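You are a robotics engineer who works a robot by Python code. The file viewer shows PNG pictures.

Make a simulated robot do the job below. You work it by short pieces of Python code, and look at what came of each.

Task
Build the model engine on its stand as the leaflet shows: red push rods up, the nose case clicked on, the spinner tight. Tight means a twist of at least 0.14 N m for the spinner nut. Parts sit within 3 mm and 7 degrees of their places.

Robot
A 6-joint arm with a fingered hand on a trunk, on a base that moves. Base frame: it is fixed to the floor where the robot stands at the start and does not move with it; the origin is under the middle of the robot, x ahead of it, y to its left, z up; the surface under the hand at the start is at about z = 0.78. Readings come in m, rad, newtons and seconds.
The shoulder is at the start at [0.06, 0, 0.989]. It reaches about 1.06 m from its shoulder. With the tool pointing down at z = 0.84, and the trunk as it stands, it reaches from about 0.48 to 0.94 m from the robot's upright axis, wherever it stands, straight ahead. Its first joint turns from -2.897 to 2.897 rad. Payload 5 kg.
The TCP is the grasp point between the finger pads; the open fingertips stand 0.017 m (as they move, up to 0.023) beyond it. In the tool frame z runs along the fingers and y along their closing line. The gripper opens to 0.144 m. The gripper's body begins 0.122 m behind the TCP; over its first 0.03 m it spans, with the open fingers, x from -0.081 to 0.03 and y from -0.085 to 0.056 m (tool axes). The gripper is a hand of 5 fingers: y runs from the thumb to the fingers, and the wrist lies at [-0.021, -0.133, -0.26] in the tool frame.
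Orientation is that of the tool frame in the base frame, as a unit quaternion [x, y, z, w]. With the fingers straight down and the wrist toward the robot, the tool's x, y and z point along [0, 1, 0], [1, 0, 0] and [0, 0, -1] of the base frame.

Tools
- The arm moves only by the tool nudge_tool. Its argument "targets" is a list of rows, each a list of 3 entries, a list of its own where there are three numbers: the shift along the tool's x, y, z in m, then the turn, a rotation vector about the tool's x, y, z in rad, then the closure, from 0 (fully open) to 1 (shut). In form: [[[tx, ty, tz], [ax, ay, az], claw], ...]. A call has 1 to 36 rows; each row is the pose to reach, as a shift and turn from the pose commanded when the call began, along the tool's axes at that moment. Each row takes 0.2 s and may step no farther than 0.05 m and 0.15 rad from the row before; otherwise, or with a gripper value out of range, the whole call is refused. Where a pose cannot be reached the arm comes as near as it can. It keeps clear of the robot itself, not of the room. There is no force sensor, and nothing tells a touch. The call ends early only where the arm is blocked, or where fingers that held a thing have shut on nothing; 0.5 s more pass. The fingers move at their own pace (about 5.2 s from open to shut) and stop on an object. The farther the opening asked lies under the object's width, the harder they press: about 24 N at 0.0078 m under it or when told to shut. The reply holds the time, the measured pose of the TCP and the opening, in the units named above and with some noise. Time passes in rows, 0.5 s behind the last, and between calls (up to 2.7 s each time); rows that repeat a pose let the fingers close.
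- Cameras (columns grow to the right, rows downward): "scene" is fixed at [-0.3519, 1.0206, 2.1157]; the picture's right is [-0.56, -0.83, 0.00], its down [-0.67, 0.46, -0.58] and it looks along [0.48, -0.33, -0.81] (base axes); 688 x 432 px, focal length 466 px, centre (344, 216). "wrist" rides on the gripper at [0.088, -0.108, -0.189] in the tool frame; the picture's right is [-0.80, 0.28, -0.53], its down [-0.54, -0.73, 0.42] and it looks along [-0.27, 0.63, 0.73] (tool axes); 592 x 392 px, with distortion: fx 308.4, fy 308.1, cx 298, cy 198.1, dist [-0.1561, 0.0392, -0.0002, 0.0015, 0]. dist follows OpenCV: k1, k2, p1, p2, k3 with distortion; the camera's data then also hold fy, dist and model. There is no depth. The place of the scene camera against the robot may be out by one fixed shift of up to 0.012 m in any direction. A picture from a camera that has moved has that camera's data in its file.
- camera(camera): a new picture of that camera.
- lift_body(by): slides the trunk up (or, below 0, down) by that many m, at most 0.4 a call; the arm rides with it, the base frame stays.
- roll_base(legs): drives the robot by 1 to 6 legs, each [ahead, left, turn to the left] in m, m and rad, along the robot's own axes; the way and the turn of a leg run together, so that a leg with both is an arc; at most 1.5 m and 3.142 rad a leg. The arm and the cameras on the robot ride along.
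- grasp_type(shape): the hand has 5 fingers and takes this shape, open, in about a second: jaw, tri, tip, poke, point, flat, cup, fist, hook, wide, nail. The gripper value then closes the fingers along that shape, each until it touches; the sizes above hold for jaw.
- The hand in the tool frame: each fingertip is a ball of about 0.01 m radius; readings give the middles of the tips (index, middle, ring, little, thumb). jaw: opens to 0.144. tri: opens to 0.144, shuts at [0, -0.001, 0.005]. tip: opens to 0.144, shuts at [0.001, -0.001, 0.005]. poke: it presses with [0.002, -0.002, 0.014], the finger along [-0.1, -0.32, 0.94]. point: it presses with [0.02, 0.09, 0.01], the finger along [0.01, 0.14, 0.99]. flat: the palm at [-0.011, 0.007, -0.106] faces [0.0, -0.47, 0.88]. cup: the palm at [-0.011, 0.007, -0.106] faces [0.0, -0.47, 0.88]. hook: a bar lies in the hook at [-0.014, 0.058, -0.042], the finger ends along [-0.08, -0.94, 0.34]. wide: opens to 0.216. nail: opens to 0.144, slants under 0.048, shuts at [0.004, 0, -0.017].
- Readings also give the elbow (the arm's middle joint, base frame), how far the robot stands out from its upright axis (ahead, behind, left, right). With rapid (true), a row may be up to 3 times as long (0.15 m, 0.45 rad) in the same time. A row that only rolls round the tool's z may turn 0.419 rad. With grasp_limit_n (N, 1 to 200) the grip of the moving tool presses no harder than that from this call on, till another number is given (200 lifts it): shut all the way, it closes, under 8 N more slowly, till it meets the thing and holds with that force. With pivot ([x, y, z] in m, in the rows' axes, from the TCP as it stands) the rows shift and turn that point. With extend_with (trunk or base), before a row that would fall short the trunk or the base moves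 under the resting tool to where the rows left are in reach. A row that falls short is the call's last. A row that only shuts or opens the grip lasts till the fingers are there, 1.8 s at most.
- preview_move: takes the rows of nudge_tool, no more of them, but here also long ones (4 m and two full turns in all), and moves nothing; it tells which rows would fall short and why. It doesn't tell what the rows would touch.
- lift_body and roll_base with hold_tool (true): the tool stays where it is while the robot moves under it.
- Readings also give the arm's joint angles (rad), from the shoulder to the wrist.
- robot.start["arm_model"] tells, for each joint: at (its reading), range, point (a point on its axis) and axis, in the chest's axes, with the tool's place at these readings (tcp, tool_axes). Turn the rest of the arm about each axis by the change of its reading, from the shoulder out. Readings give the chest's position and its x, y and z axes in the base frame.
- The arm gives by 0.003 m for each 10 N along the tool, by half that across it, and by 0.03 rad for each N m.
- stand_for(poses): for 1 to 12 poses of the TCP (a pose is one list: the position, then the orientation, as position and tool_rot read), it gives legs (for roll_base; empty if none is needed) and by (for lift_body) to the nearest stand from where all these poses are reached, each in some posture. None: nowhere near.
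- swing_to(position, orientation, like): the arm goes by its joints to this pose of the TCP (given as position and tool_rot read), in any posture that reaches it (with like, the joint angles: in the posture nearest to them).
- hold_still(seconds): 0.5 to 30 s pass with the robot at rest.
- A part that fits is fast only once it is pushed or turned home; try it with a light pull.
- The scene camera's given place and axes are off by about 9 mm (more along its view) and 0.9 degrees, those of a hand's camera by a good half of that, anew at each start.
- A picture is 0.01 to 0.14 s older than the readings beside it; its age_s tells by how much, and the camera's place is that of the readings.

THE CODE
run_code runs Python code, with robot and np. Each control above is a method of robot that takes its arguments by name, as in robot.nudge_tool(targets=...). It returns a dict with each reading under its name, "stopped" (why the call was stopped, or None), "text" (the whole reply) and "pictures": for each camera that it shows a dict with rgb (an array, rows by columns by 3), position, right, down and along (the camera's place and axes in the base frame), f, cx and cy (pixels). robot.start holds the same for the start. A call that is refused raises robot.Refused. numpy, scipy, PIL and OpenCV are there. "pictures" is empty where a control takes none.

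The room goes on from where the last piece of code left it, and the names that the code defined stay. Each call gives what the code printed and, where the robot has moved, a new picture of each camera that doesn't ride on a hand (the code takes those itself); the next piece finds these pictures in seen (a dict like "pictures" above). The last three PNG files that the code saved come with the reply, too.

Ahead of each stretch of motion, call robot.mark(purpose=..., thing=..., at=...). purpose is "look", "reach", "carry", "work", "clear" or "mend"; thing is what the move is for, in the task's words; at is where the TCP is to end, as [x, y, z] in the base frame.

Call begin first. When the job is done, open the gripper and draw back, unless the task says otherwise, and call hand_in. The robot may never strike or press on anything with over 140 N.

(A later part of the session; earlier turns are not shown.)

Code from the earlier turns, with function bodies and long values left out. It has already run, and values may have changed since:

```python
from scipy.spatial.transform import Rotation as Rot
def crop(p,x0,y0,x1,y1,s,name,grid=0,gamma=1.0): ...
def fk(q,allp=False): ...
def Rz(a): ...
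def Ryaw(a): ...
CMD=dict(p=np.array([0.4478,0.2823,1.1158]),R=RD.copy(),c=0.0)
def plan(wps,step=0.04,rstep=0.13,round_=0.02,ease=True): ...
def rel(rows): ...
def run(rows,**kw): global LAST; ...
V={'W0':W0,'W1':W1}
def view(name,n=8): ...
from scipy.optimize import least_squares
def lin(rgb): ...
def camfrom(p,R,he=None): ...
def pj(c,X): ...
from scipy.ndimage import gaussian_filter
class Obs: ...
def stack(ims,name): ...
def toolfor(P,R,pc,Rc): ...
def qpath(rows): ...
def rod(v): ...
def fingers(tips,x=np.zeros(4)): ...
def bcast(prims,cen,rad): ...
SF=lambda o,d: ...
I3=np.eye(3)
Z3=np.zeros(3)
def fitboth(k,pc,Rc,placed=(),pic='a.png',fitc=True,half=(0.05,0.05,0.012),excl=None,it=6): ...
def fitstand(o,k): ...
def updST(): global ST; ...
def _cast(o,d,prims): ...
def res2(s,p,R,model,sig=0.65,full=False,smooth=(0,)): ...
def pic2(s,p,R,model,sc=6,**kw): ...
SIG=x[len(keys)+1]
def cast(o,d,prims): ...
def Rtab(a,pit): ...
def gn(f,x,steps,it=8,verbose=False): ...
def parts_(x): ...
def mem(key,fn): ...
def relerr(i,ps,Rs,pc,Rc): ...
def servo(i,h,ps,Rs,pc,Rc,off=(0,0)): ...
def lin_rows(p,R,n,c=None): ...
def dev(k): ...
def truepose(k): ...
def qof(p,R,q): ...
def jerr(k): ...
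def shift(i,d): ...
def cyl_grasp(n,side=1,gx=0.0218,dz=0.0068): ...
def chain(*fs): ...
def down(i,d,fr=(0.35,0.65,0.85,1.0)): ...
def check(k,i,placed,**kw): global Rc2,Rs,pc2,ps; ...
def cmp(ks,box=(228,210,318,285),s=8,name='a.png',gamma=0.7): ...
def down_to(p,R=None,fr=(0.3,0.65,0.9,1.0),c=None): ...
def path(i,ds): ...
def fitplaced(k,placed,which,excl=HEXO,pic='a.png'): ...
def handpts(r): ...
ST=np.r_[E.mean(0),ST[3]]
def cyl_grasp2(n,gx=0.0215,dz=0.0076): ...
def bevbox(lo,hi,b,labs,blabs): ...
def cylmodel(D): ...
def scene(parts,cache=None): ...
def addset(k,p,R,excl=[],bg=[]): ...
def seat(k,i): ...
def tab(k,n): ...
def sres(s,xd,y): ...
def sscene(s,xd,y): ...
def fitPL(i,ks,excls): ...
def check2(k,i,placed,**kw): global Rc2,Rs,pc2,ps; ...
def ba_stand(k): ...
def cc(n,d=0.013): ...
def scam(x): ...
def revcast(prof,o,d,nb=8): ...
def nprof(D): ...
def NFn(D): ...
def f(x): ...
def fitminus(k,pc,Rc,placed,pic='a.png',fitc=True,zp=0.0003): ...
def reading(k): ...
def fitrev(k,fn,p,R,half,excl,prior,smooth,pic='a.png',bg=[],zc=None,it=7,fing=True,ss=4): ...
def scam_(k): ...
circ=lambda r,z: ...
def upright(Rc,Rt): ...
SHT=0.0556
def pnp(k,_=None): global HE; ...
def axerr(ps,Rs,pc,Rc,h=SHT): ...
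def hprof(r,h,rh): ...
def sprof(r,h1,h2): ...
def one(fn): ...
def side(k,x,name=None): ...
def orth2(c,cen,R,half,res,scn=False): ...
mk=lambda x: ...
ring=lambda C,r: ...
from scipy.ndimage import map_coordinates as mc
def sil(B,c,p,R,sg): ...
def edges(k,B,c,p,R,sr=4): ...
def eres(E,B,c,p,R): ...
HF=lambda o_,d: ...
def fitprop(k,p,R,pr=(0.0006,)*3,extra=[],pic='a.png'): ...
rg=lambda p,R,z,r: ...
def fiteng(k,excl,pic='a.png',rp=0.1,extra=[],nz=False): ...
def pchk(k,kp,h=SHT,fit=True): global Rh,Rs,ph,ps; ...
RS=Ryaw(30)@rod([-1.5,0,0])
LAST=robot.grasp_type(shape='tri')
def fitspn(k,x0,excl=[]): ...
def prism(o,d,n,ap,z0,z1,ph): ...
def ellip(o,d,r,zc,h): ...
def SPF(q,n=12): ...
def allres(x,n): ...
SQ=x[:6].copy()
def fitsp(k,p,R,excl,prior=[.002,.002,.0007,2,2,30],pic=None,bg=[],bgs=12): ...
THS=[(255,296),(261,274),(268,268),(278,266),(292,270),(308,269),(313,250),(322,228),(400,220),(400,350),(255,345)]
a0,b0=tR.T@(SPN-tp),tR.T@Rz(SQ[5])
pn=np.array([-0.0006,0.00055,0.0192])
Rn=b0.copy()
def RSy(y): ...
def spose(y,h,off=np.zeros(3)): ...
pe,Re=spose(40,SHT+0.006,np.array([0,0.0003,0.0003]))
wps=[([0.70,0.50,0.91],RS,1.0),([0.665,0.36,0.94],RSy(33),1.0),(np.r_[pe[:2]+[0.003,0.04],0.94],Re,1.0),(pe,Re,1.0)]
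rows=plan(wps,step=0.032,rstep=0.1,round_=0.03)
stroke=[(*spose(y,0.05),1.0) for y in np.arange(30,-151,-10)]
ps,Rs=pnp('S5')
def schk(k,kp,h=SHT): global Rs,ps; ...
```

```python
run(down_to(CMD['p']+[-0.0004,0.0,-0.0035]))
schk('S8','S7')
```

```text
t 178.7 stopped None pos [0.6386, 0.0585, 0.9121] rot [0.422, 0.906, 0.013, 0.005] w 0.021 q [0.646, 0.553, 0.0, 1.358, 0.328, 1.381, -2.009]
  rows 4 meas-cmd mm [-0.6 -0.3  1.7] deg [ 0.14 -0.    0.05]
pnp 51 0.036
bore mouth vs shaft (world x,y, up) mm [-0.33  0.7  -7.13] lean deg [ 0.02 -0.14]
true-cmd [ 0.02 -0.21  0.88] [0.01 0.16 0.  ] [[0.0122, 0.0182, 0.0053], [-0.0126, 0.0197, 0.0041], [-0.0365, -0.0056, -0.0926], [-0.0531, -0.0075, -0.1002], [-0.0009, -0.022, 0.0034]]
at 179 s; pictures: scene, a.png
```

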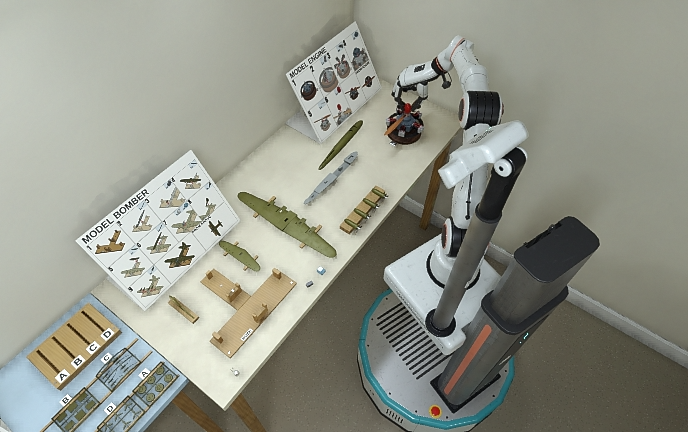

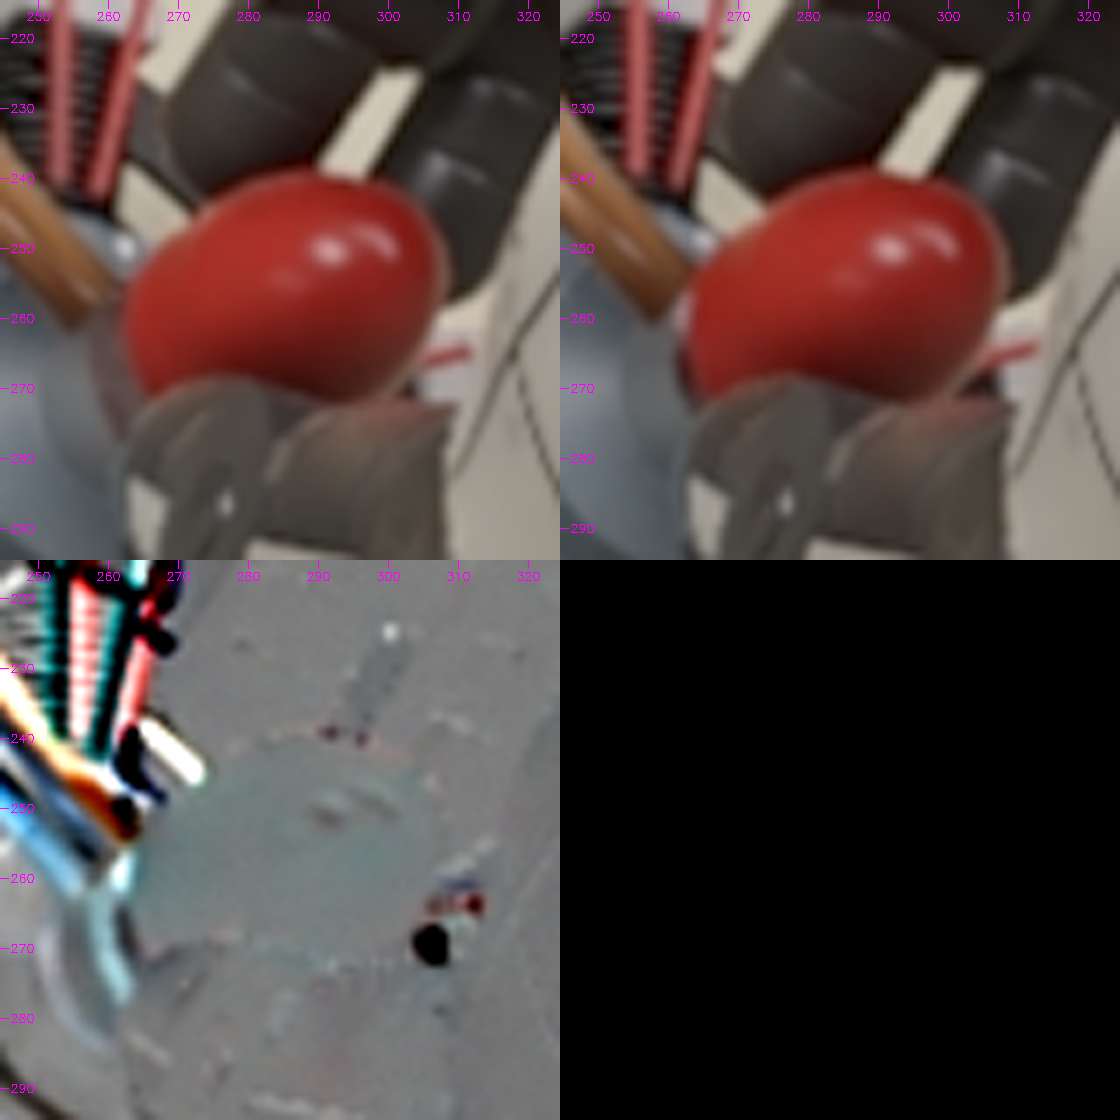

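```python
run(down_to(CMD['p']+[0.0002,-0.0002,-0.0025]))
schk('S9','S8')
```

```text
t 179.7 stopped None pos [0.6383, 0.0568, 0.9085] rot [0.422, 0.906, 0.013, 0.005] w 0.021 q [0.648, 0.555, 0.0, 1.361, 0.333, 1.375, -2.012]
  rows 4 meas-cmd mm [-1.1 -1.8  0.6] deg [ 0.14 -0.    0.05]
pnp 51 0.036
bore mouth vs shaft (world x,y, up) mm [ -0.17  -0.1  -10.01] lean deg [-0.11 -0.19]
true-cmd [-0.06 -0.82  0.49] [0.06 0.04 0.06] [[0.0113, 0.0188, 0.0052], [-0.0131, 0.0201, 0.0049], [-0.0365, -0.0056, -0.0926], [-0.0531, -0.0075, -0.1002], [-0.0002, -0.0214, 0.0039]]
at 180 s; pictures: scene, a.png
```

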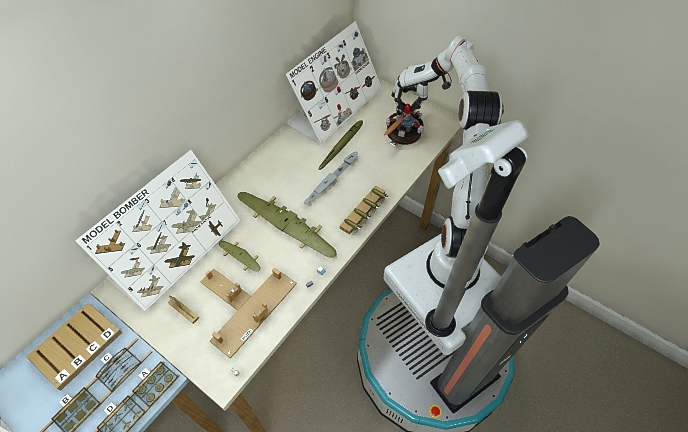

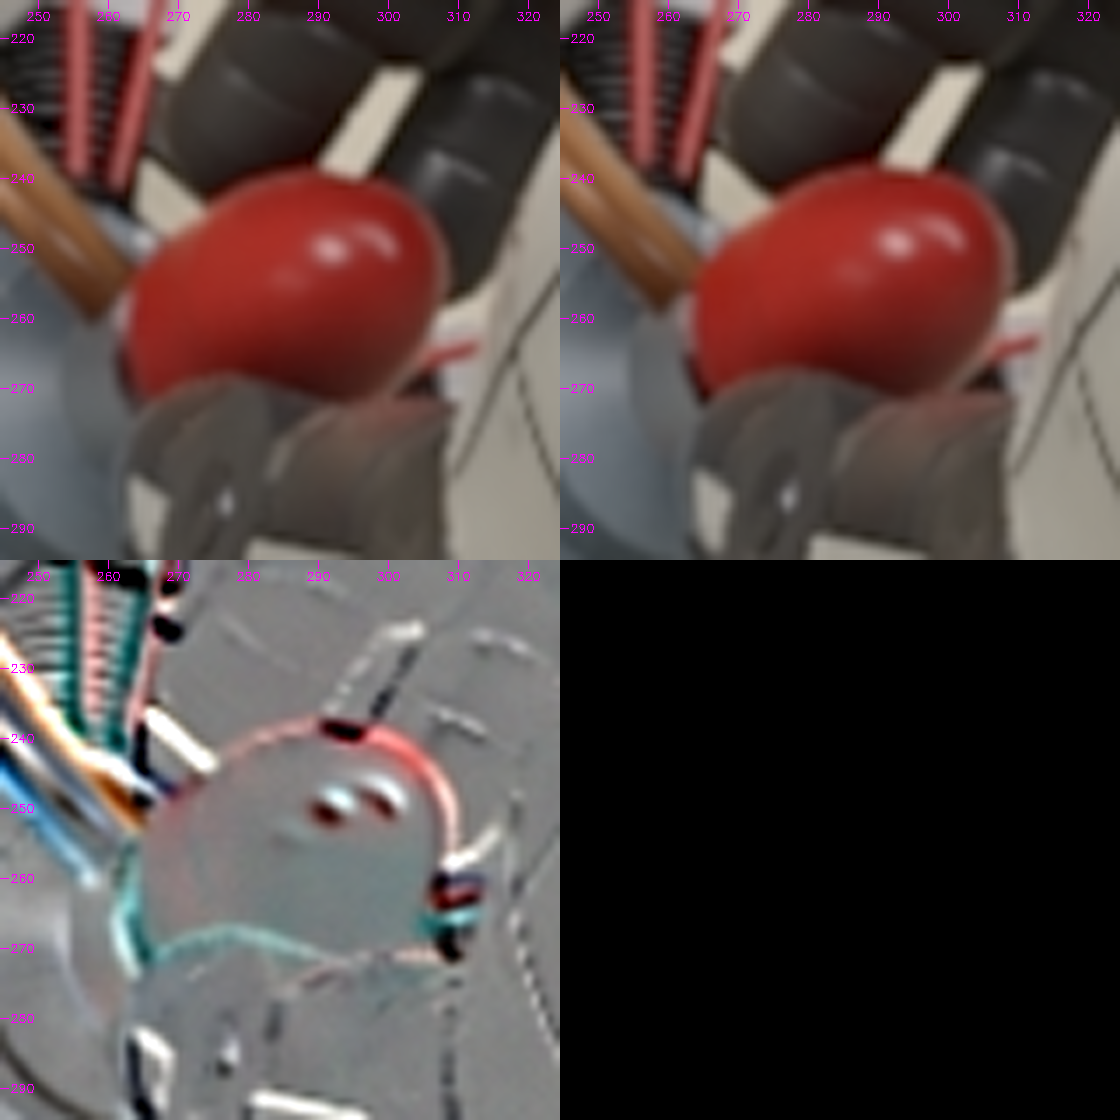

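```python
def redness(k):
    im=V[k]['rgb']; return im[...,0]-(im[...,1]+im[...,2])/2
def shift(k1,k2,box,f=lambda k:V[k]['rgb'].mean(2)):
    x0,y0,x1,y1=box; A,B=f(k1),f(k2); yy,xx=np.mgrid[y0:y1,x0:x1]; a=A[y0:y1,x0:x1].ravel()
    def r(d): b=mc(B,[yy.ravel()+d[1],xx.ravel()+d[0]],order=3); M=np.c_[b,np.ones(len(b))]; return M@np.linalg.lstsq(M,a,rcond=None)[0]-a
    return np.round(least_squares(r,[0.01,0.01]).x,2)
for nm,box,f in [('dome',(280,235,312,266),redness),('base',(259,246,275,268),redness),('hl',(286,244,304,256),None),('thumb',(263,276,285,300),None),('index',(270,215,292,238),None),('mid',(300,222,318,240),None)]:
    print(nm,[shift('S7',k,box,*([f] if f else [])) for k in('S8','S9')])
for k in['S7','S8','S9']:
    a,b=fitsp(k,pn,Rn,[THS],prior=[.002,.002,.001,.5,.5,10]); axerr(*V[k]['stand'],a,b)
HEX2=[[(262,205),(258,245),(250,262),(256,300),(262,330),(300,392),(592,392),(592,0),(262,0)],[(190,185),(205,175),(272,250),(255,266)]]
a,b=fiteng('S9',HEX2); axerr(a,b,pn,Rn)
tc=camfrom(Z3,I3); print([ (pj(tc,pn-[0,0,0.02]+e*0.001)-pj(tc,pn-[0,0,0.02])).round(2) for e in np.eye(3)])
```

```text
dome [array([ 0.  , -0.13]), array([ 0.54, -0.9 ])]
base [array([ 0.15, -0.12]), array([ 1.06, -1.02])]
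hl [array([ 0.  , -0.15]), array([ 0.91, -1.1 ])]
thumb [array([ 0.03, -0.08]), array([ 0.63, -0.98])]
index [array([0.01, 0.01]), array([ 0.03, -0.05])]
mid [array([ 0.02, -0.12]), array([ 0.03, -0.49])]
S7 bottom in tool [ 0.52 -0.75 17.94] rot [ 0.34 -0.06 -1.76] e 0.0175 sd [0.36 0.54 0.82] [0.44 0.64 2.51]
bore mouth vs shaft (world x,y, up) mm [-0.82  0.08 -2.68] lean deg [ 0.07 -0.51]
S8 bottom in tool [-0.42  0.25 18.75] rot [-0.06 -0.02  3.57] e 0.0171 sd [0.41 0.6  0.88] [0.45 0.63 3.87]
bore mouth vs shaft (world x,y, up) mm [-0.68  0.63 -6.68] lean deg [-0.02 -0.08]
S9 bottom in tool [-0.51  0.69 18.17] rot [0.16 0.36 5.32] e 0.017 sd [0.39 0.59 0.88] [0.47 0.62 4.36]
bore mouth vs shaft (world x,y, up) mm [-0.14  0.04 -8.98] lean deg [ 0.29 -0.22]
S9 e 0.0119 [-0.13  0.08  0.16] [ 0.01 -0.04 -0.11] [] [0.03 0.04 0.1 ]
bore mouth vs shaft (world x,y, up) mm [-0.3  -0.09 -9.86] lean deg [-0.09 -0.22]
[array([-1.08, -0.64]), array([ 0.39, -1.12]), array([-0.68,  0.37])]
at 180 s; pictures: a.png
```

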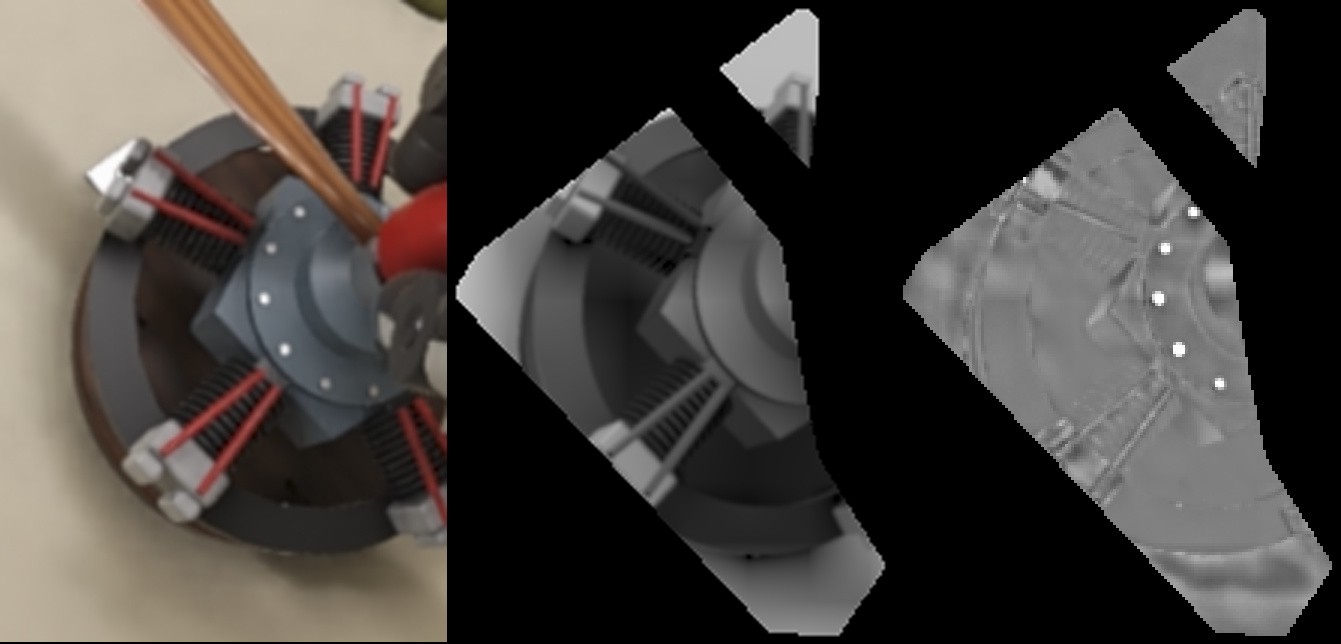

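```python
for k in V:
    if 'stand' in V[k] and k[0]!='P':
        a,b=V[k]['stand']; Rt=Rz(ST[3])@b.T; c=V[k]['cmd']
        print(k,round(np.degrees(np.arctan2(c['R'][1,1],c['R'][0,1]))),np.round((ST[:3]-Rt@a-c['p'])*1000,1),np.round(np.degrees(Rot.from_matrix(Rt@c['R'].T).as_rotvec()),2),'read-cmd',np.round((V[k]['r']['position']-c['p'])*1000,1))
ys=np.arange(40,-146,-5); Q=qpath([(*spose(y,0.046),1.0) for y in ys])[:,:7]
for i in range(1,len(ys)-1,2):
    p1,R1=fk((Q[i-1]+Q[i+1])/2); p0,R0=fk(Q[i]); print(ys[i],np.round((p1-p0)*1000,2),np.round(np.degrees(Rot.from_matrix(R1@R0.T).as_rotvec()),2))
```

```text
B1 16 [-1.  -0.2  1.8] [-0.01  0.3  -0.11] read-cmd [-1.4  0.2  1.6]
C1 -67 [ 2.  -0.8 -1.7] [ 0.17  0.29 -0.06] read-cmd [ 2.7 -1.2 -1.8]
C2 -67 [ 0.9 -0.2  0. ] [-0.29  0.16  0.14] read-cmd [0.7 0.5 0.1]
C3 -68 [ 0.9 -0.9  0.5] [0.09 0.16 0.25] read-cmd [-0.  -1.4 -0.1]
C4 -68 [ 0.5 -0.4  1.1] [0.13 0.17 0.27] read-cmd [0.5 0.  0.7]
C5 -68 [ 0.4 -1.   0. ] [0.14 0.14 0.26] read-cmd [-0.7 -0.6 -0.5]
C6 -68 [ 0.3 -0.5  0.9] [0.1  0.11 0.29] read-cmd [-0.8 -0.6  0.6]
C7 -68 [ 0.8 -0.6  0.7] [0.01 0.07 0.22] read-cmd [ 1.2 -0.6  0.7]
E1 5 [ 0.5 -0.9  0.4] [-0.19  0.1   0.31] read-cmd [ 0.6 -1.2  1.1]
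E2 5 [ 0.6 -0.6 -0.2] [-0.23  0.17  0.29] read-cmd [-0.3 -1.1 -0.2]
E3 5 [ 0.3 -0.3  0.4] [-0.23  0.17  0.33] read-cmd [-0.1 -1.3 -0.5]
E4 5 [0.7 0.  1.8] [-0.25  0.07  0.21] read-cmd [ 1.3 -0.3  2. ]
E5 5 [ 1.7  0.2 -1. ] [-0.1   0.11  0.16] read-cmd [ 2.2 -0.6 -1.6]
G1 -144 [ 0.8 -5.2  0.8] [ 0.06 -0.01  0.03] read-cmd [ 2.6 -4.9  1.1]
G2 -144 [ 0.4 -3.1 -1. ] [0.04 0.11 0.23] read-cmd [-0.3 -2.3 -1.2]
G3 -144 [-0.1 -2.7 -0.6] [-0.01  0.11  0.19] read-cmd [-0.3 -2.8 -0.5]
G4 -144 [ 0.1 -1.5  0.1] [-0.09  0.02  0.17] read-cmd [-0.1 -0.8  0.6]
G5 -144 [-0.  -1.4 -0.5] [0.06 0.07 0.15] read-cmd [ 0.  -1.4 -0.7]
G6 -144 [-0.3 -1.3  2.4] [0.07 0.03 0.24] read-cmd [ 1.3 -0.8  3. ]
G7 -144 [-1.  -2.6 -0.6] [-0.13  0.08 -0.12] read-cmd [-0.8 -2.4 -0.1]
I1 -36 [-0.3 -1.5 -1.2] [0.02 0.17 0.11] read-cmd [-0.5 -1.9 -0.7]
I2 -36 [ 0.2 -0.3  0.2] [0.06 0.18 0.07] read-cmd [-0.1 -0.4 -0.8]
I3 -36 [ 0.6 -0.7 -0.1] [-0.02  0.2   0.08] read-cmd [ 0.5 -1.1  0.9]
I4 -36 [ 0.3 -0.9 -0.7] [-0.08  0.21  0.04] read-cmd [ 0.6 -0.1 -0.1]
I5 -36 [ 0.8 -1.5  0.7] [-0.14  0.13  0.04] read-cmd [ 0.7 -0.5  0.1]
I6 -36 [ 0.2 -2.7  0.1] [-0.07  0.05  0.13] read-cmd [ 0.6 -1.7  0.2]
K1 -107 [ 0.7 -3.   0.8] [-0.02  0.09  0.25] read-cmd [ 1.8 -2.2  1. ]
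K2 -107 [ 0.2 -1.8  0.3] [-0.05  0.3   0.08] read-cmd [ 0.9 -0.7  1.7]
K3 -107 [-0.3 -1.5  0.3] [-0.1   0.28  0.11] read-cmd [ 0.9 -1.   0.9]
K4 -107 [-0.4 -1.4 -0.6] [-0.15  0.33  0.12] read-cmd [ 0.2 -1.2  0. ]
K5 -107 [-0.8 -1.2  0.6] [-0.14  0.27  0.23] read-cmd [-0.  -0.   1.3]
N4 -25 [ 0.4 -1.5 -1. ] [0.06 0.1  0.14] read-cmd [-0.3  0.  -0. ]
N5 -25 [ 0.2 -0.6  0.9] [-0.04  0.19  0.01] read-cmd [ 0.5 -1.   1.7]
N6 -25 [ 0.7 -0.6 -0.3] [-0.02  0.14  0.05] read-cmd [-0.1  0.8 -0.3]
N7 -25 [-0.1 -0.5 -0.8] [0.02 0.15 0.06] read-cmd [ 0.   0.1 -1.2]
N8 -25 [ 0.2 -0.6  5. ] [-0.19 -0.1   0.01] read-cmd [-0.3 -0.1  4.9]
N9 -25 [ 0.6 -0.2 -2. ] [-0.04  0.2   0.04] read-cmd [ 0.8  0.2 -1.9]
S5 40 [-0.7 -0.6  0.4] [0.03 0.16 0.02] read-cmd [-0.3 -0.1  2.3]
S6 40 [ 0.3 -1.   0.4] [0.1  0.15 0.05] read-cmd [-0.2 -1.5 -0.1]
S7 40 [ 0.9 -0.8  0.6] [0.04 0.18 0.05] read-cmd [ 1.4 -0.5  1.4]
S8 40 [ 0.  -0.2  0.9] [0.01 0.16 0.  ] read-cmd [-0.6 -0.3  1.7]
S9 40 [-0.1 -0.8  0.5] [0.06 0.04 0.06] read-cmd [-1.1 -1.8  0.6]
35 [ 0.17  0.09 -0.08] [-0.07  0.07  0.06]
25 [ 0.1   0.08 -0.16] [-0.06  0.11  0.03]
15 [-0.07  0.04 -0.31] [-0.04  0.17 -0.  ]
5 [-0.41 -0.03 -0.54] [-0.02  0.26 -0.04]
-5 [-0.92 -0.13 -0.86] [ 0.01  0.37 -0.1 ]
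-15 [-1.38 -0.06 -1.12] [ 0.07  0.46 -0.13]
-25 [-1.33  0.62 -1.18] [ 0.19  0.44 -0.03]
-35 [-0.93  1.34 -1.16] [0.32 0.37 0.11]
-45 [-0.56  1.14 -0.99] [0.3  0.28 0.12]
-55 [-0.25  0.56 -0.68] [0.22 0.19 0.08]
-65 [-0.05  0.08 -0.39] [0.14 0.12 0.05]
-75 [ 0.05 -0.23 -0.17] [0.09 0.07 0.03]
-85 [ 0.08 -0.43 -0.02] [0.05 0.05 0.02]
-95 [ 0.07 -0.56  0.1 ] [0.02 0.04 0.02]
-105 [ 0.03 -0.63  0.19] [-0.01  0.04  0.01]
-115 [-0.04 -0.69  0.28] [-0.03  0.05  0.02]
-125 [-0.15 -0.74  0.39] [-0.05  0.08  0.02]
-135 [-0.38 -0.83  0.57] [-0.07  0.15  0.03]
at 180 s; pictures: none, as the robot has not moved
```

```python
pn=np.array([-0.0005,0.0002,0.0192])
BY=[-144,-107,-68,-30,5,40]; BV=np.array([(-0.1,-1.9,-0.2),(-0.2,-1.4,0.1),(0.4,-0.8,0.2),(0.4,-0.7,0.0),(0.4,-0.5,0.3),(0.1,-0.7,0.5)])/1000
def bias(y): return np.array([np.interp(y,BY,BV[:,i]) for i in range(3)])
def yaws(y0,y1,fast=8.0,slow=5.2):
    g=np.linspace(y0,y1,721); v=np.interp(g,[-75,-50,0,20],[fast,slow,slow,fast]); d=np.minimum(np.abs(g-y0),np.abs(g-y1)); v=np.minimum(v,np.sqrt(2*3.5*d+4))
    t=np.r_[0,np.cumsum(np.abs(np.diff(g))/v[1:])]; n=int(np.ceil(t[-1])); return np.interp(np.linspace(0,t[-1],n+1)[1:],t,g)
def stroke(y0,y1,h0,h1,c=1.0,**kw): return [(*spose(y,h0+(h1-h0)*(y-y0)/(y1-y0),-bias(y)),c) for y in yaws(y0,y1,**kw)]
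robot.mark(purpose='work',thing='spinner',at=spose(-140,SHT-0.0115)[0].round(4).tolist())
rows=stroke(40,-140,SHT-0.010,SHT-0.0113); print(len(rows),robot.preview_move(targets=rel(rows))['text'])
run(rows)
view('S10',8); print(LAST['fingertips']); reading('S10')
cmp(['S9','S10'],box=(245,215,325,295),s=7,name='a.png'); crop(V['S10'],0,0,592,392,2,'b.png',50,0.8);
```

```text
29 every row is in reach
fingertips at the last pose, as now bent (base frame): [[0.634, 0.038, 0.903], [0.618, 0.056, 0.903], [0.625, 0.092, 1.0], [0.615, 0.106, 1.007], [0.657, 0.073, 0.903]]
t 186.1 stopped None pos [0.643, 0.0596, 0.9088] rot [0.906, -0.423, -0.009, 0.016] w 0.0202 q [0.225, 0.853, 0.0, 0.876, -1.389, 2.306, 1.346]
  rows 29 meas-cmd mm [ 1.3 -0.4  1.5] deg [-0.26  0.56 -0.06]
[[0.0119, 0.0192, 0.0056], [-0.0129, 0.0192, 0.006], [-0.0365, -0.0056, -0.0926], [-0.0531, -0.0075, -0.1002], [-0.0002, -0.0214, 0.0039]]
at 186 s; pictures: scene, a.png, b.png
```

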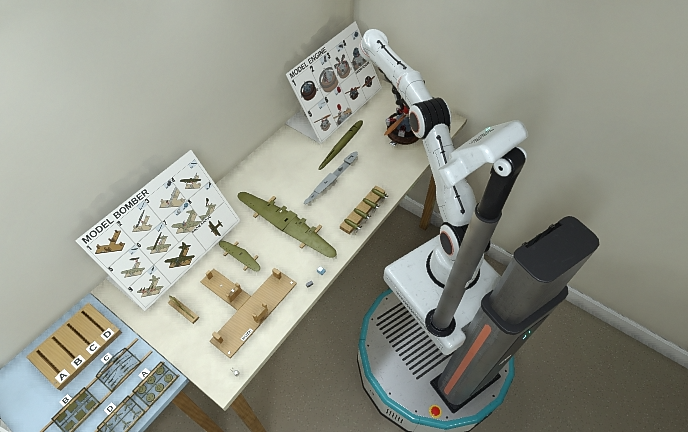

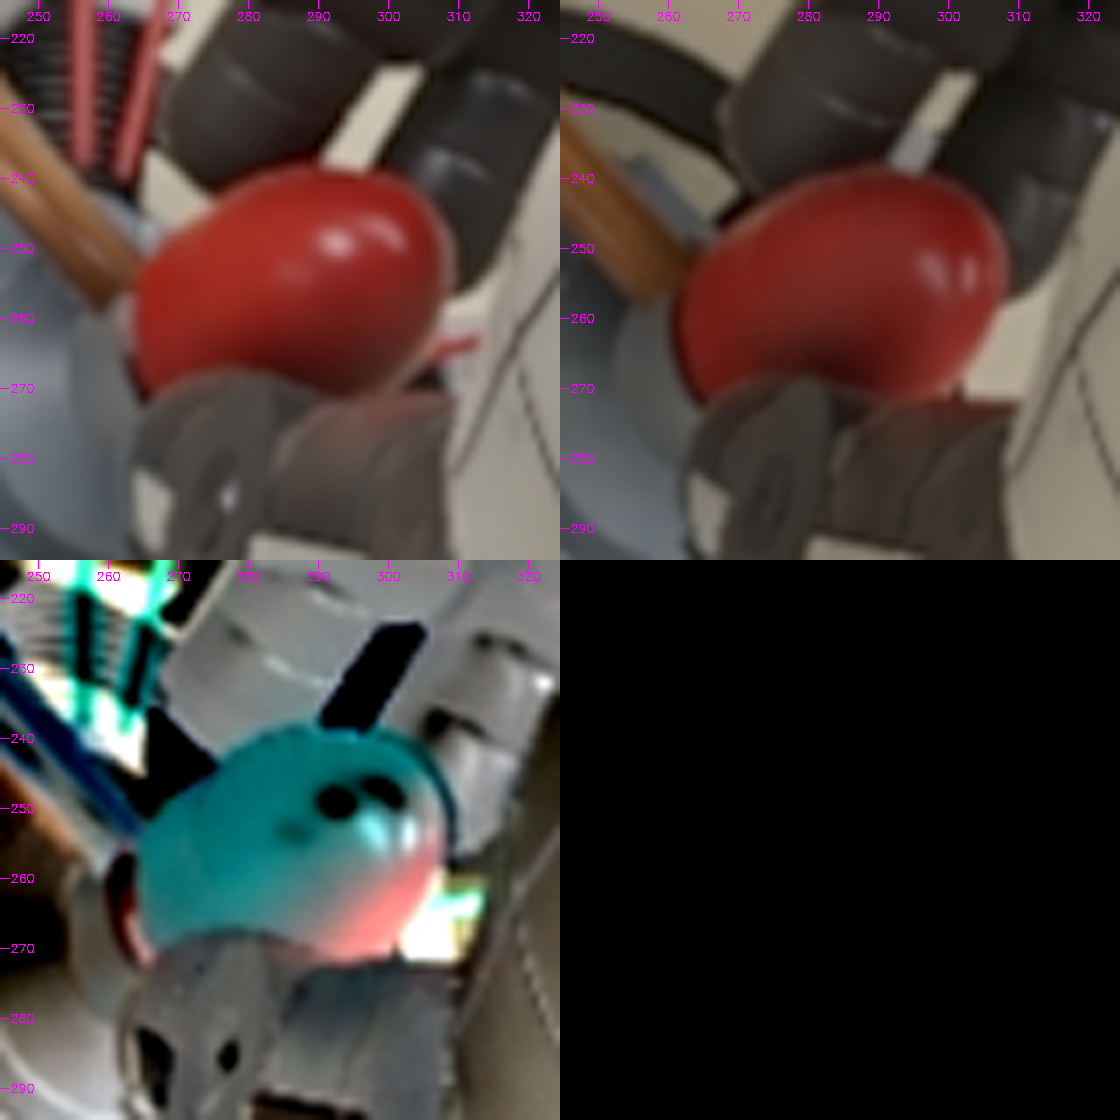

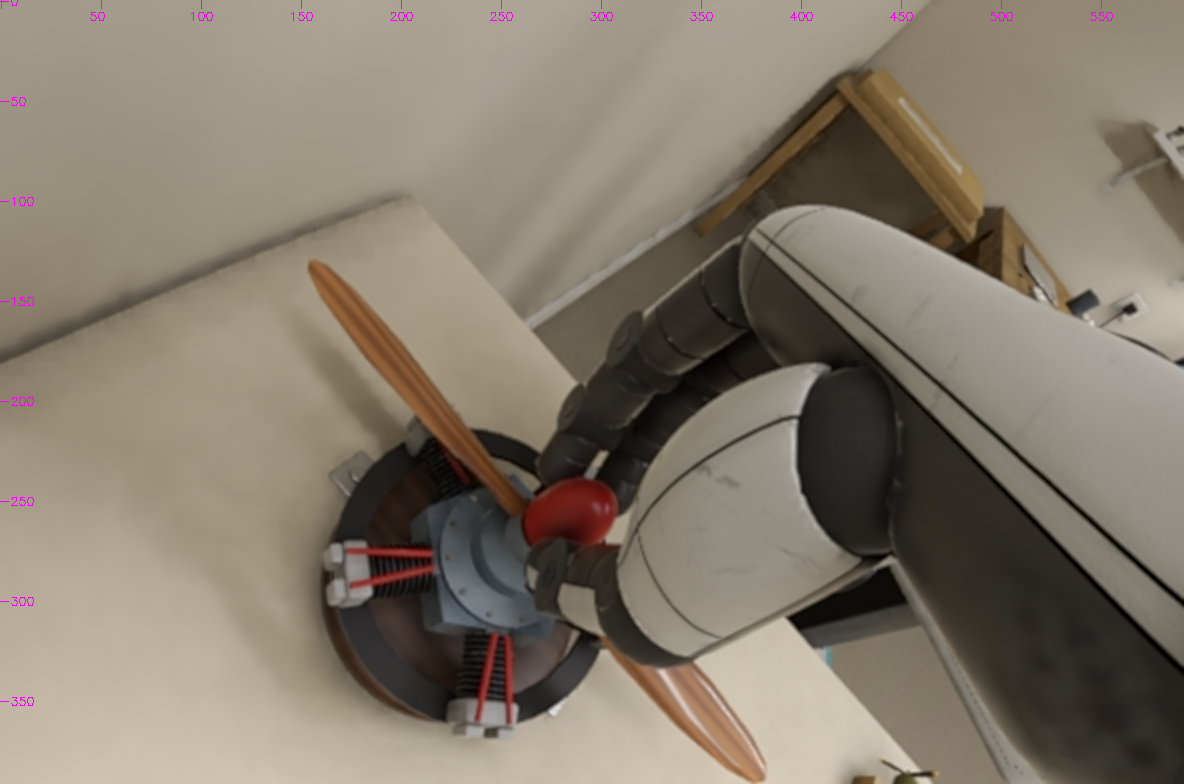

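```python
def sph(k,h0,excl=None,pic=None):
    ps,Rs=V[k]['stand']; tc=camfrom(Z3,I3); p=ps+Rs@[0,0,h0]
    o=Obs(k,p+Rs@[0,0,0.017],(0.016,0.016,0.019),Rs,ss=4,excl=[THS] if excl is None else excl,bgs=8,camf=lambda:tc); c={}
    def mk(x): return scene([(0,p+Rs@x[:3],Rs@Rz(x[3]),SPF(np.r_[SQ[:5],0])),(x[4:].tobytes(),Z3,I3,bcast(fingers(V[k]['r']['fingertips'],x[4:]),(0,35,-5),55))],c)
    sm=(0,1,2,84,85); f=lambda x:np.r_[o.res(Z3,I3,mk(x),SIG,smooth=sm),0.08*x/np.r_[0.0002,0.0002,0.01,100,[0.001]*4]]
    x,e,sd=gn(f,np.zeros(8),[0.0004]*3+[5]+[0.0004]*4,4)
    es=[(lambda r:r@r)(f(np.r_[x[:3],a,x[4:]])) for a in range(0,30,5)]; x[3]=5*np.argmin(es)
    x,e,sd=gn(f,x,[0.0004]*3+[5]+[0.0004]*4,5)
    print(k,'spinner base h',round((h0+x[2])*1000,2),'xy',np.round(x[:2]*1000,2),'phase',round(x[3]%30,1),'sd',round(sd[2]*1000,2),round(sd[3],1),'e',round(e,4),'in tool',np.round((p+Rs@x[:3])*1000,2))
    if pic: stack([o.pic(Z3,I3,mk(x),6,sig=SIG,smooth=sm)],pic)
    return h0+x[2]
def tcmd(k):
    a,b=V[k]['stand']; Rt=Rz(ST[3])@b.T; c=V[k]['cmd']; print('true-cmd',np.round((ST[:3]-Rt@a-c['p'])*1000,2),np.round(np.degrees(Rot.from_matrix(Rt@c['R'].T).as_rotvec()),2))
V['S10']['stand']=fiteng('S10',HEX2); V['S10']['stand']=fiteng('S10',HEX2); tcmd('S10'); axerr(*V['S10']['stand'],pn,Rn,0)
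sph('S8',0.0485); sph('S9',0.0465,pic='b.png'); sph('S10',0.045,pic='c.png')
```

```text
S10 e 0.0083 [-0.15 -1.1  -0.33] [-0.03 -0.04  0.23] [] [0.03 0.02 0.06]
S10 e 0.0082 [-0.01 -0.01 -0.02] [-0.01  0.    0.02] [] [0.03 0.02 0.06]
true-cmd [ 0.   -1.82  0.92] [-0.2   0.54  0.2 ]
bore mouth vs shaft (world x,y, up) mm [-0.07 -0.04 45.39] lean deg [0.68 0.32]
S8 spinner base h 47.85 xy [-0.07 -0.48] phase 6.6 sd 0.27 6.3 e 0.016 in tool [-0.92  0.57 19.82]
S9 spinner base h 46.06 xy [0.03 0.  ] phase 9.5 sd 0.23 18.8 e 0.0153 in tool [-0.62  0.73 18.73]
S10 spinner base h 45.27 xy [0.03 0.17] phase 9.8 sd 0.21 3.0 e 0.0102 in tool [-0.34  0.2  19.32]
at 186 s; pictures: a.png, b.png, c.png
```

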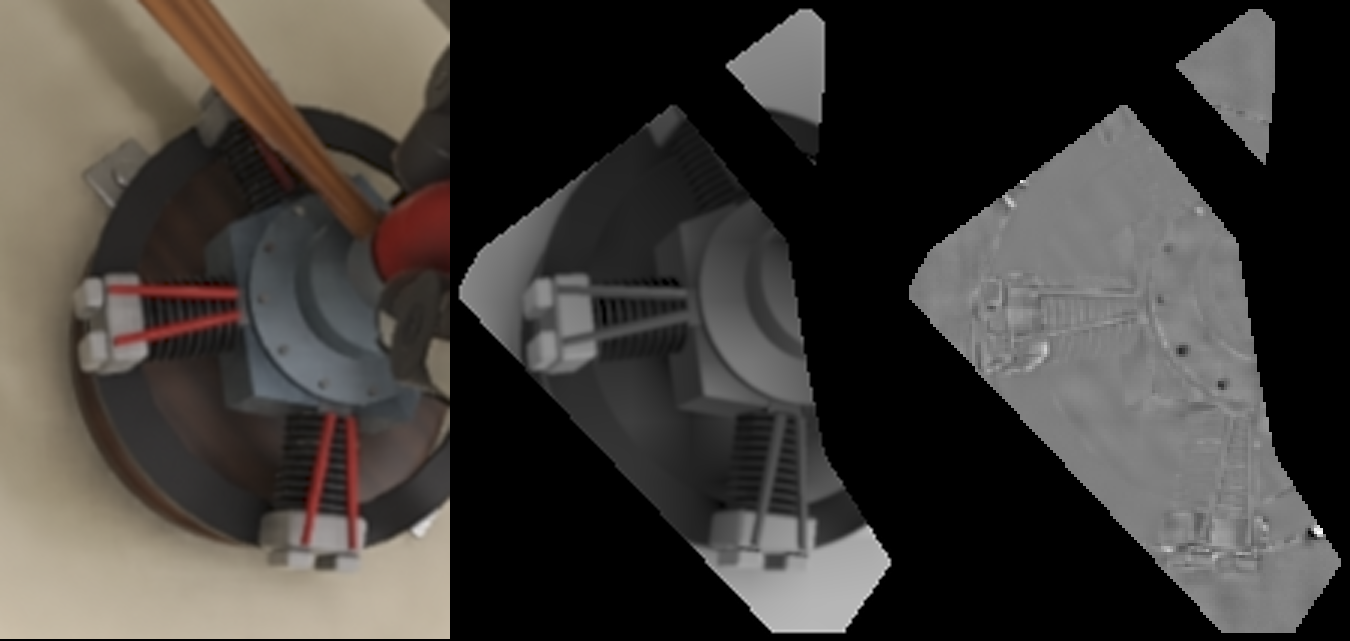

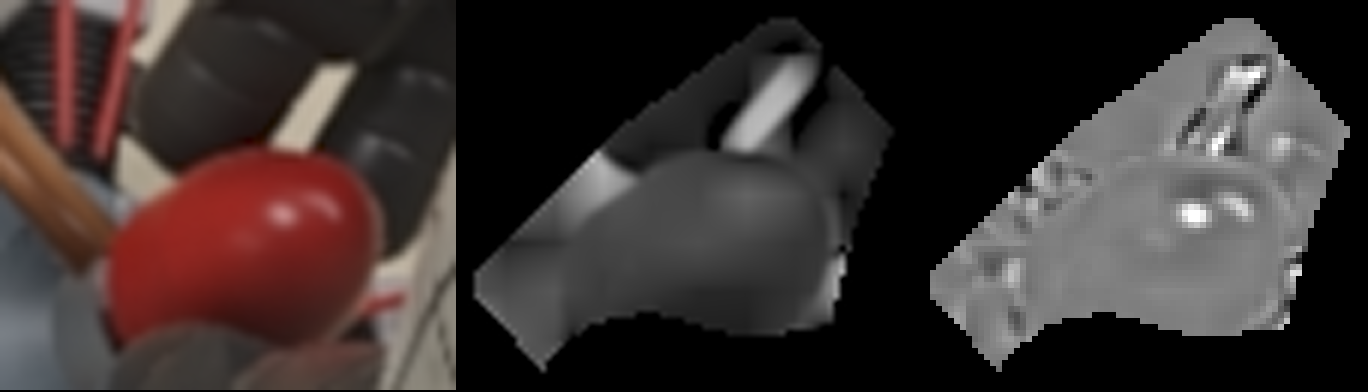

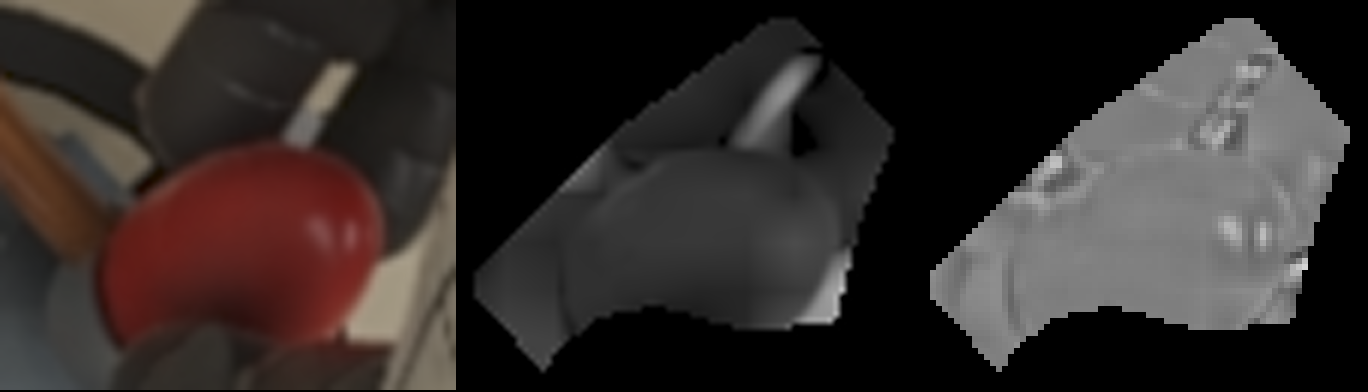

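```python
def back(y0,y1,h1):
    h0=CMD['p'][2]-ST[2]-0.0192; rows=[(CMD['p'].copy(),CMD['R'],0.76)]
    for y in yaws(y0,y1,8.4,8.0):
        s=(y-y0)/(y1-y0); b=min(1,4*s,4*(1-s))
        rows.append((*spose(y,h0+(h1-h0)*s+0.005*b,-bias(y)),0.70 if s<0.85 else 0.70+0.07*(s-0.85)/0.15))
    return rows
robot.mark(purpose='reach',thing='spinner',at=spose(40,0.0455)[0].round(4).tolist())
rows=back(-140,40,0.0455); rows+= [(rows[-1][0],rows[-1][1],1.0)]
run(rows)
def chk40(k,h0):
    view(k,8); print(LAST['fingertips']); pnp(k); tcmd(k); return sph(k,h0)
hs=chk40('S11',0.0453)
cmp(['S9','S11'],box=(245,215,325,295),s=7,name='a.png'); crop(V['S11'],120,100,420,392,3,'b.png',50,0.8);
```

```text
t 193.8 stopped None pos [0.6393, 0.0581, 0.9083] rot [0.422, 0.906, 0.013, 0.005] w 0.0177 q [0.646, 0.555, 0.0, 1.367, 0.339, 1.37, -2.012]
  rows 26 meas-cmd mm [-0.5 -0.6  0.5] deg [ 0.14 -0.    0.05]
[[0.0127, 0.0175, 0.0062], [-0.0125, 0.0194, 0.005], [-0.035, -0.0098, -0.0841], [-0.0506, -0.0114, -0.0923], [-0.0001, -0.0214, 0.0042]]
pnp 51 0.038
true-cmd [ 0.4   0.46 -0.68] [ 0.15 -0.04 -0.03]
S11 spinner base h 45.73 xy [-0.02 -0.14] phase 5.0 sd 0.24 5.0 e 0.0146 in tool [-1.1  -0.71 17.76]
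at 194 s; pictures: scene, a.png, b.png
```

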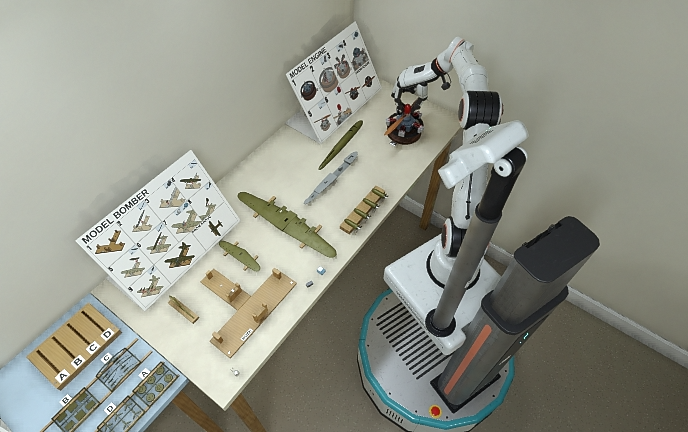

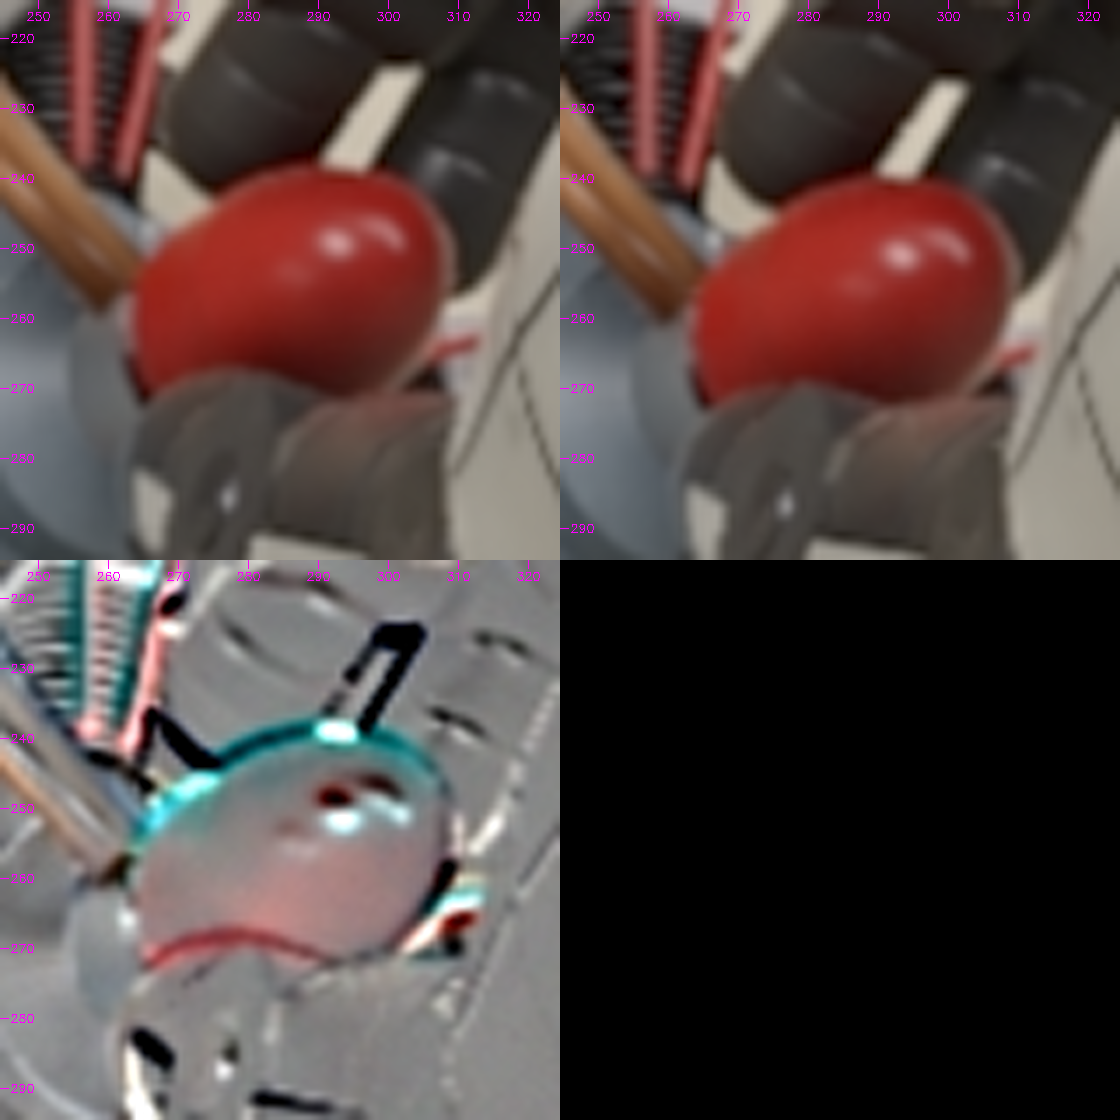

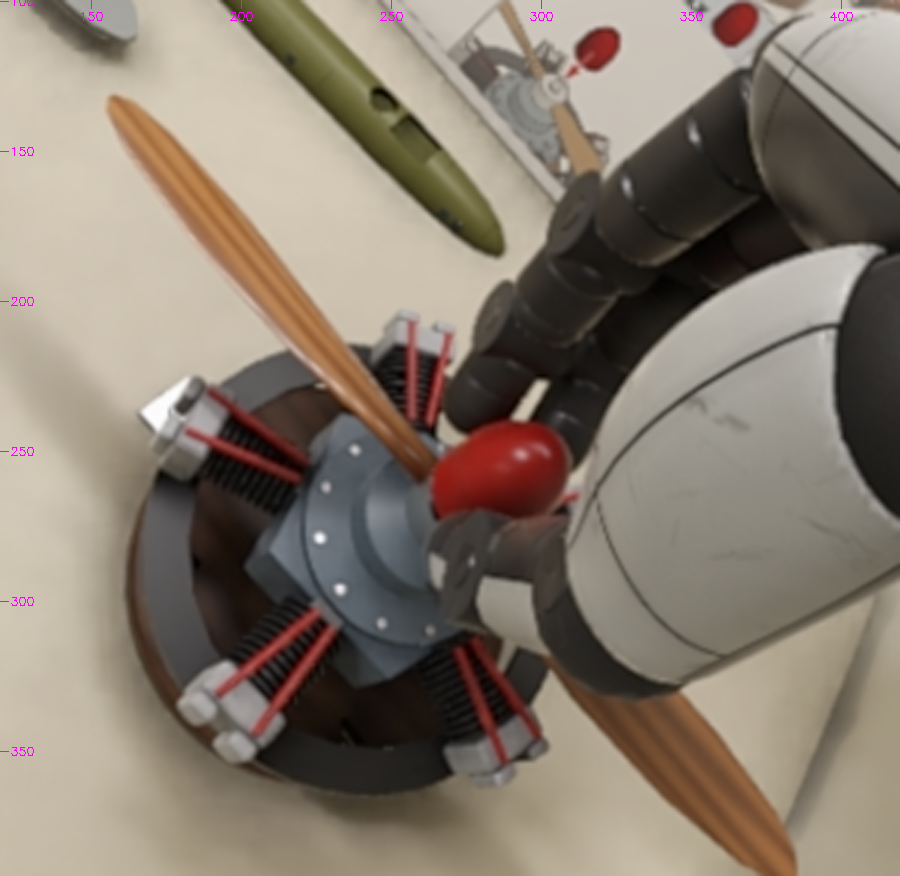

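```python
def hlpos(k):
    im=V[k]['rgb']; g=gaussian_filter(lin(im@np.float32([0.299,0.587,0.114])),0.5); ps,Rs=V[k]['stand']; u,v=np.round(pj(camfrom(Z3,I3),ps+Rs@[0,0,0.066])).astype(int)
    b=g[v-8:v+3,u-6:u+3]; j,i=np.unravel_index(b.argmax(),b.shape); u,v=u-6+i,v-8+j; yy,xx=np.mgrid[v-3:v+4,u-3:u+4]; w=g[v-3:v+4,u-3:u+4]; w=np.maximum(w-(0.6*w.min()+0.4*w.max()),0); return np.array([(w*xx).sum(),(w*yy).sum()])/w.sum()
def dh(k1,k2,h=0.046):
    tc=camfrom(Z3,I3); f=lambda k,z:pj(tc,V[k]['stand'][0]+V[k]['stand'][1]@[0,0,z]); out=[]
    for nm,s,z in [('hl',hlpos(k2)-hlpos(k1),0.031),('hl2',shift(k1,k2,(286,244,304,256)),0.031),('dome',shift(k1,k2,(280,235,312,266),redness),0.022)]:
        r=s-(f(k2,h+z)-f(k1,h+z)); e=f(k2,h+z+0.001)-f(k2,h+z); out.append((nm,round(r@e/(e@e),2),round((r[0]*e[1]-r[1]*e[0])/np.linalg.norm(e),2)))
    print(k1,k2,out)
dh('S9','S11'); dh('S8','S9'); dh('S7','S8')
print(robot.preview_move(targets=[[[0,0,0],[0,0,0],1.0]])['text'])
```

```text
S9 S11 [('hl', np.float64(-0.56), np.float64(0.02)), ('hl2', np.float64(-0.78), np.float64(0.51)), ('dome', np.float64(-1.01), np.float64(0.41))]
S8 S9 [('hl', np.float64(-1.38), np.float64(-0.77)), ('hl2', np.float64(-2.73), np.float64(-1.13)), ('dome', np.float64(-1.69), np.float64(-0.74))]
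S7 S8 [('hl', np.float64(-3.71), np.float64(0.61)), ('hl2', np.float64(-4.62), np.float64(1.12)), ('dome', np.float64(-4.7), np.float64(1.07))]
every row is in reach
fingertips at the last pose, as now bent (base frame): [[0.645, 0.078, 0.902], [0.662, 0.061, 0.902], [0.653, 0.024, 0.992], [0.662, 0.011, 1.001], [0.623, 0.044, 0.903]]
at 194 s; pictures: scene
```

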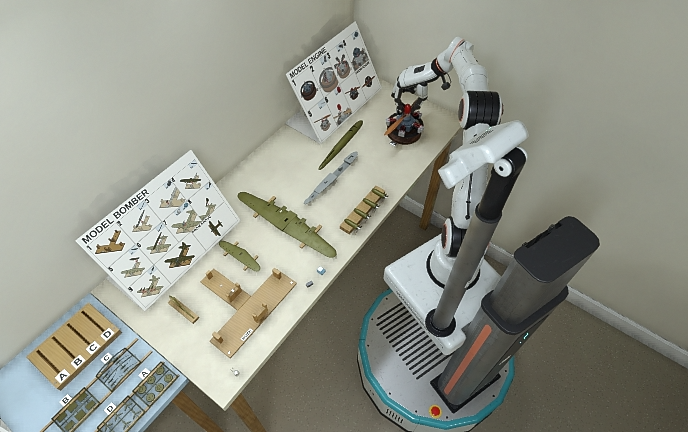

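```python
def handh(k): a,b=V[k]['stand']; return (b.T@(pn-a))[2]
def turn(kg,k,y1=-140,drop=0.001,h0=0.045,**kw):
    h=handh(kg); robot.mark(purpose='work',thing='spinner',at=spose(y1,h-drop)[0].round(4).tolist())
    run(stroke(40,y1,h,h-drop),**kw); view(k,8); print(LAST['fingertips']); reading(k)
    V[k]['stand']=fiteng(k,HEX2,pic=None); tcmd(k); return sph(k,h0)
hs=turn('S11','S12',h0=0.0445); dh('S10','S12')
cmp(['S10','S12'],box=(245,215,325,295),s=7,name='a.png'); crop(V['S12'],120,100,420,392,3,'b.png',50,0.8);
```

```text
t 200.1 stopped None pos [0.642, 0.0581, 0.9073] rot [0.906, -0.424, -0.004, 0.011] w 0.0178 q [0.229, 0.841, 0.0, 0.899, -1.36, 2.274, 1.375]
  rows 29 meas-cmd mm [ 0.3 -1.9  1. ] deg [ 0.01 -0.2  -0.16]
[[0.0122, 0.0182, 0.0059], [-0.0123, 0.0188, 0.0061], [-0.036, -0.0054, -0.0927], [-0.053, -0.0077, -0.1003], [0.001, -0.0218, 0.0036]]
S12 e 0.0088 [ 0.65 -0.73 -0.91] [ 0.07 -0.05  0.35] [] [0.03 0.02 0.07]
true-cmd [-0.76 -2.35  0.09] [ 0.01 -0.09  0.05]
S12 spinner base h 44.6 xy [-0.    0.08] phase 10.4 sd 0.22 2.8 e 0.0098 in tool [-0.41 -0.55 18.15]
S10 S12 [('hl', np.float64(-1.89), np.float64(0.27)), ('hl2', np.float64(-0.63), np.float64(0.64)), ('dome', np.float64(-0.32), np.float64(0.09))]
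at 200 s; pictures: scene, a.png, b.png
```

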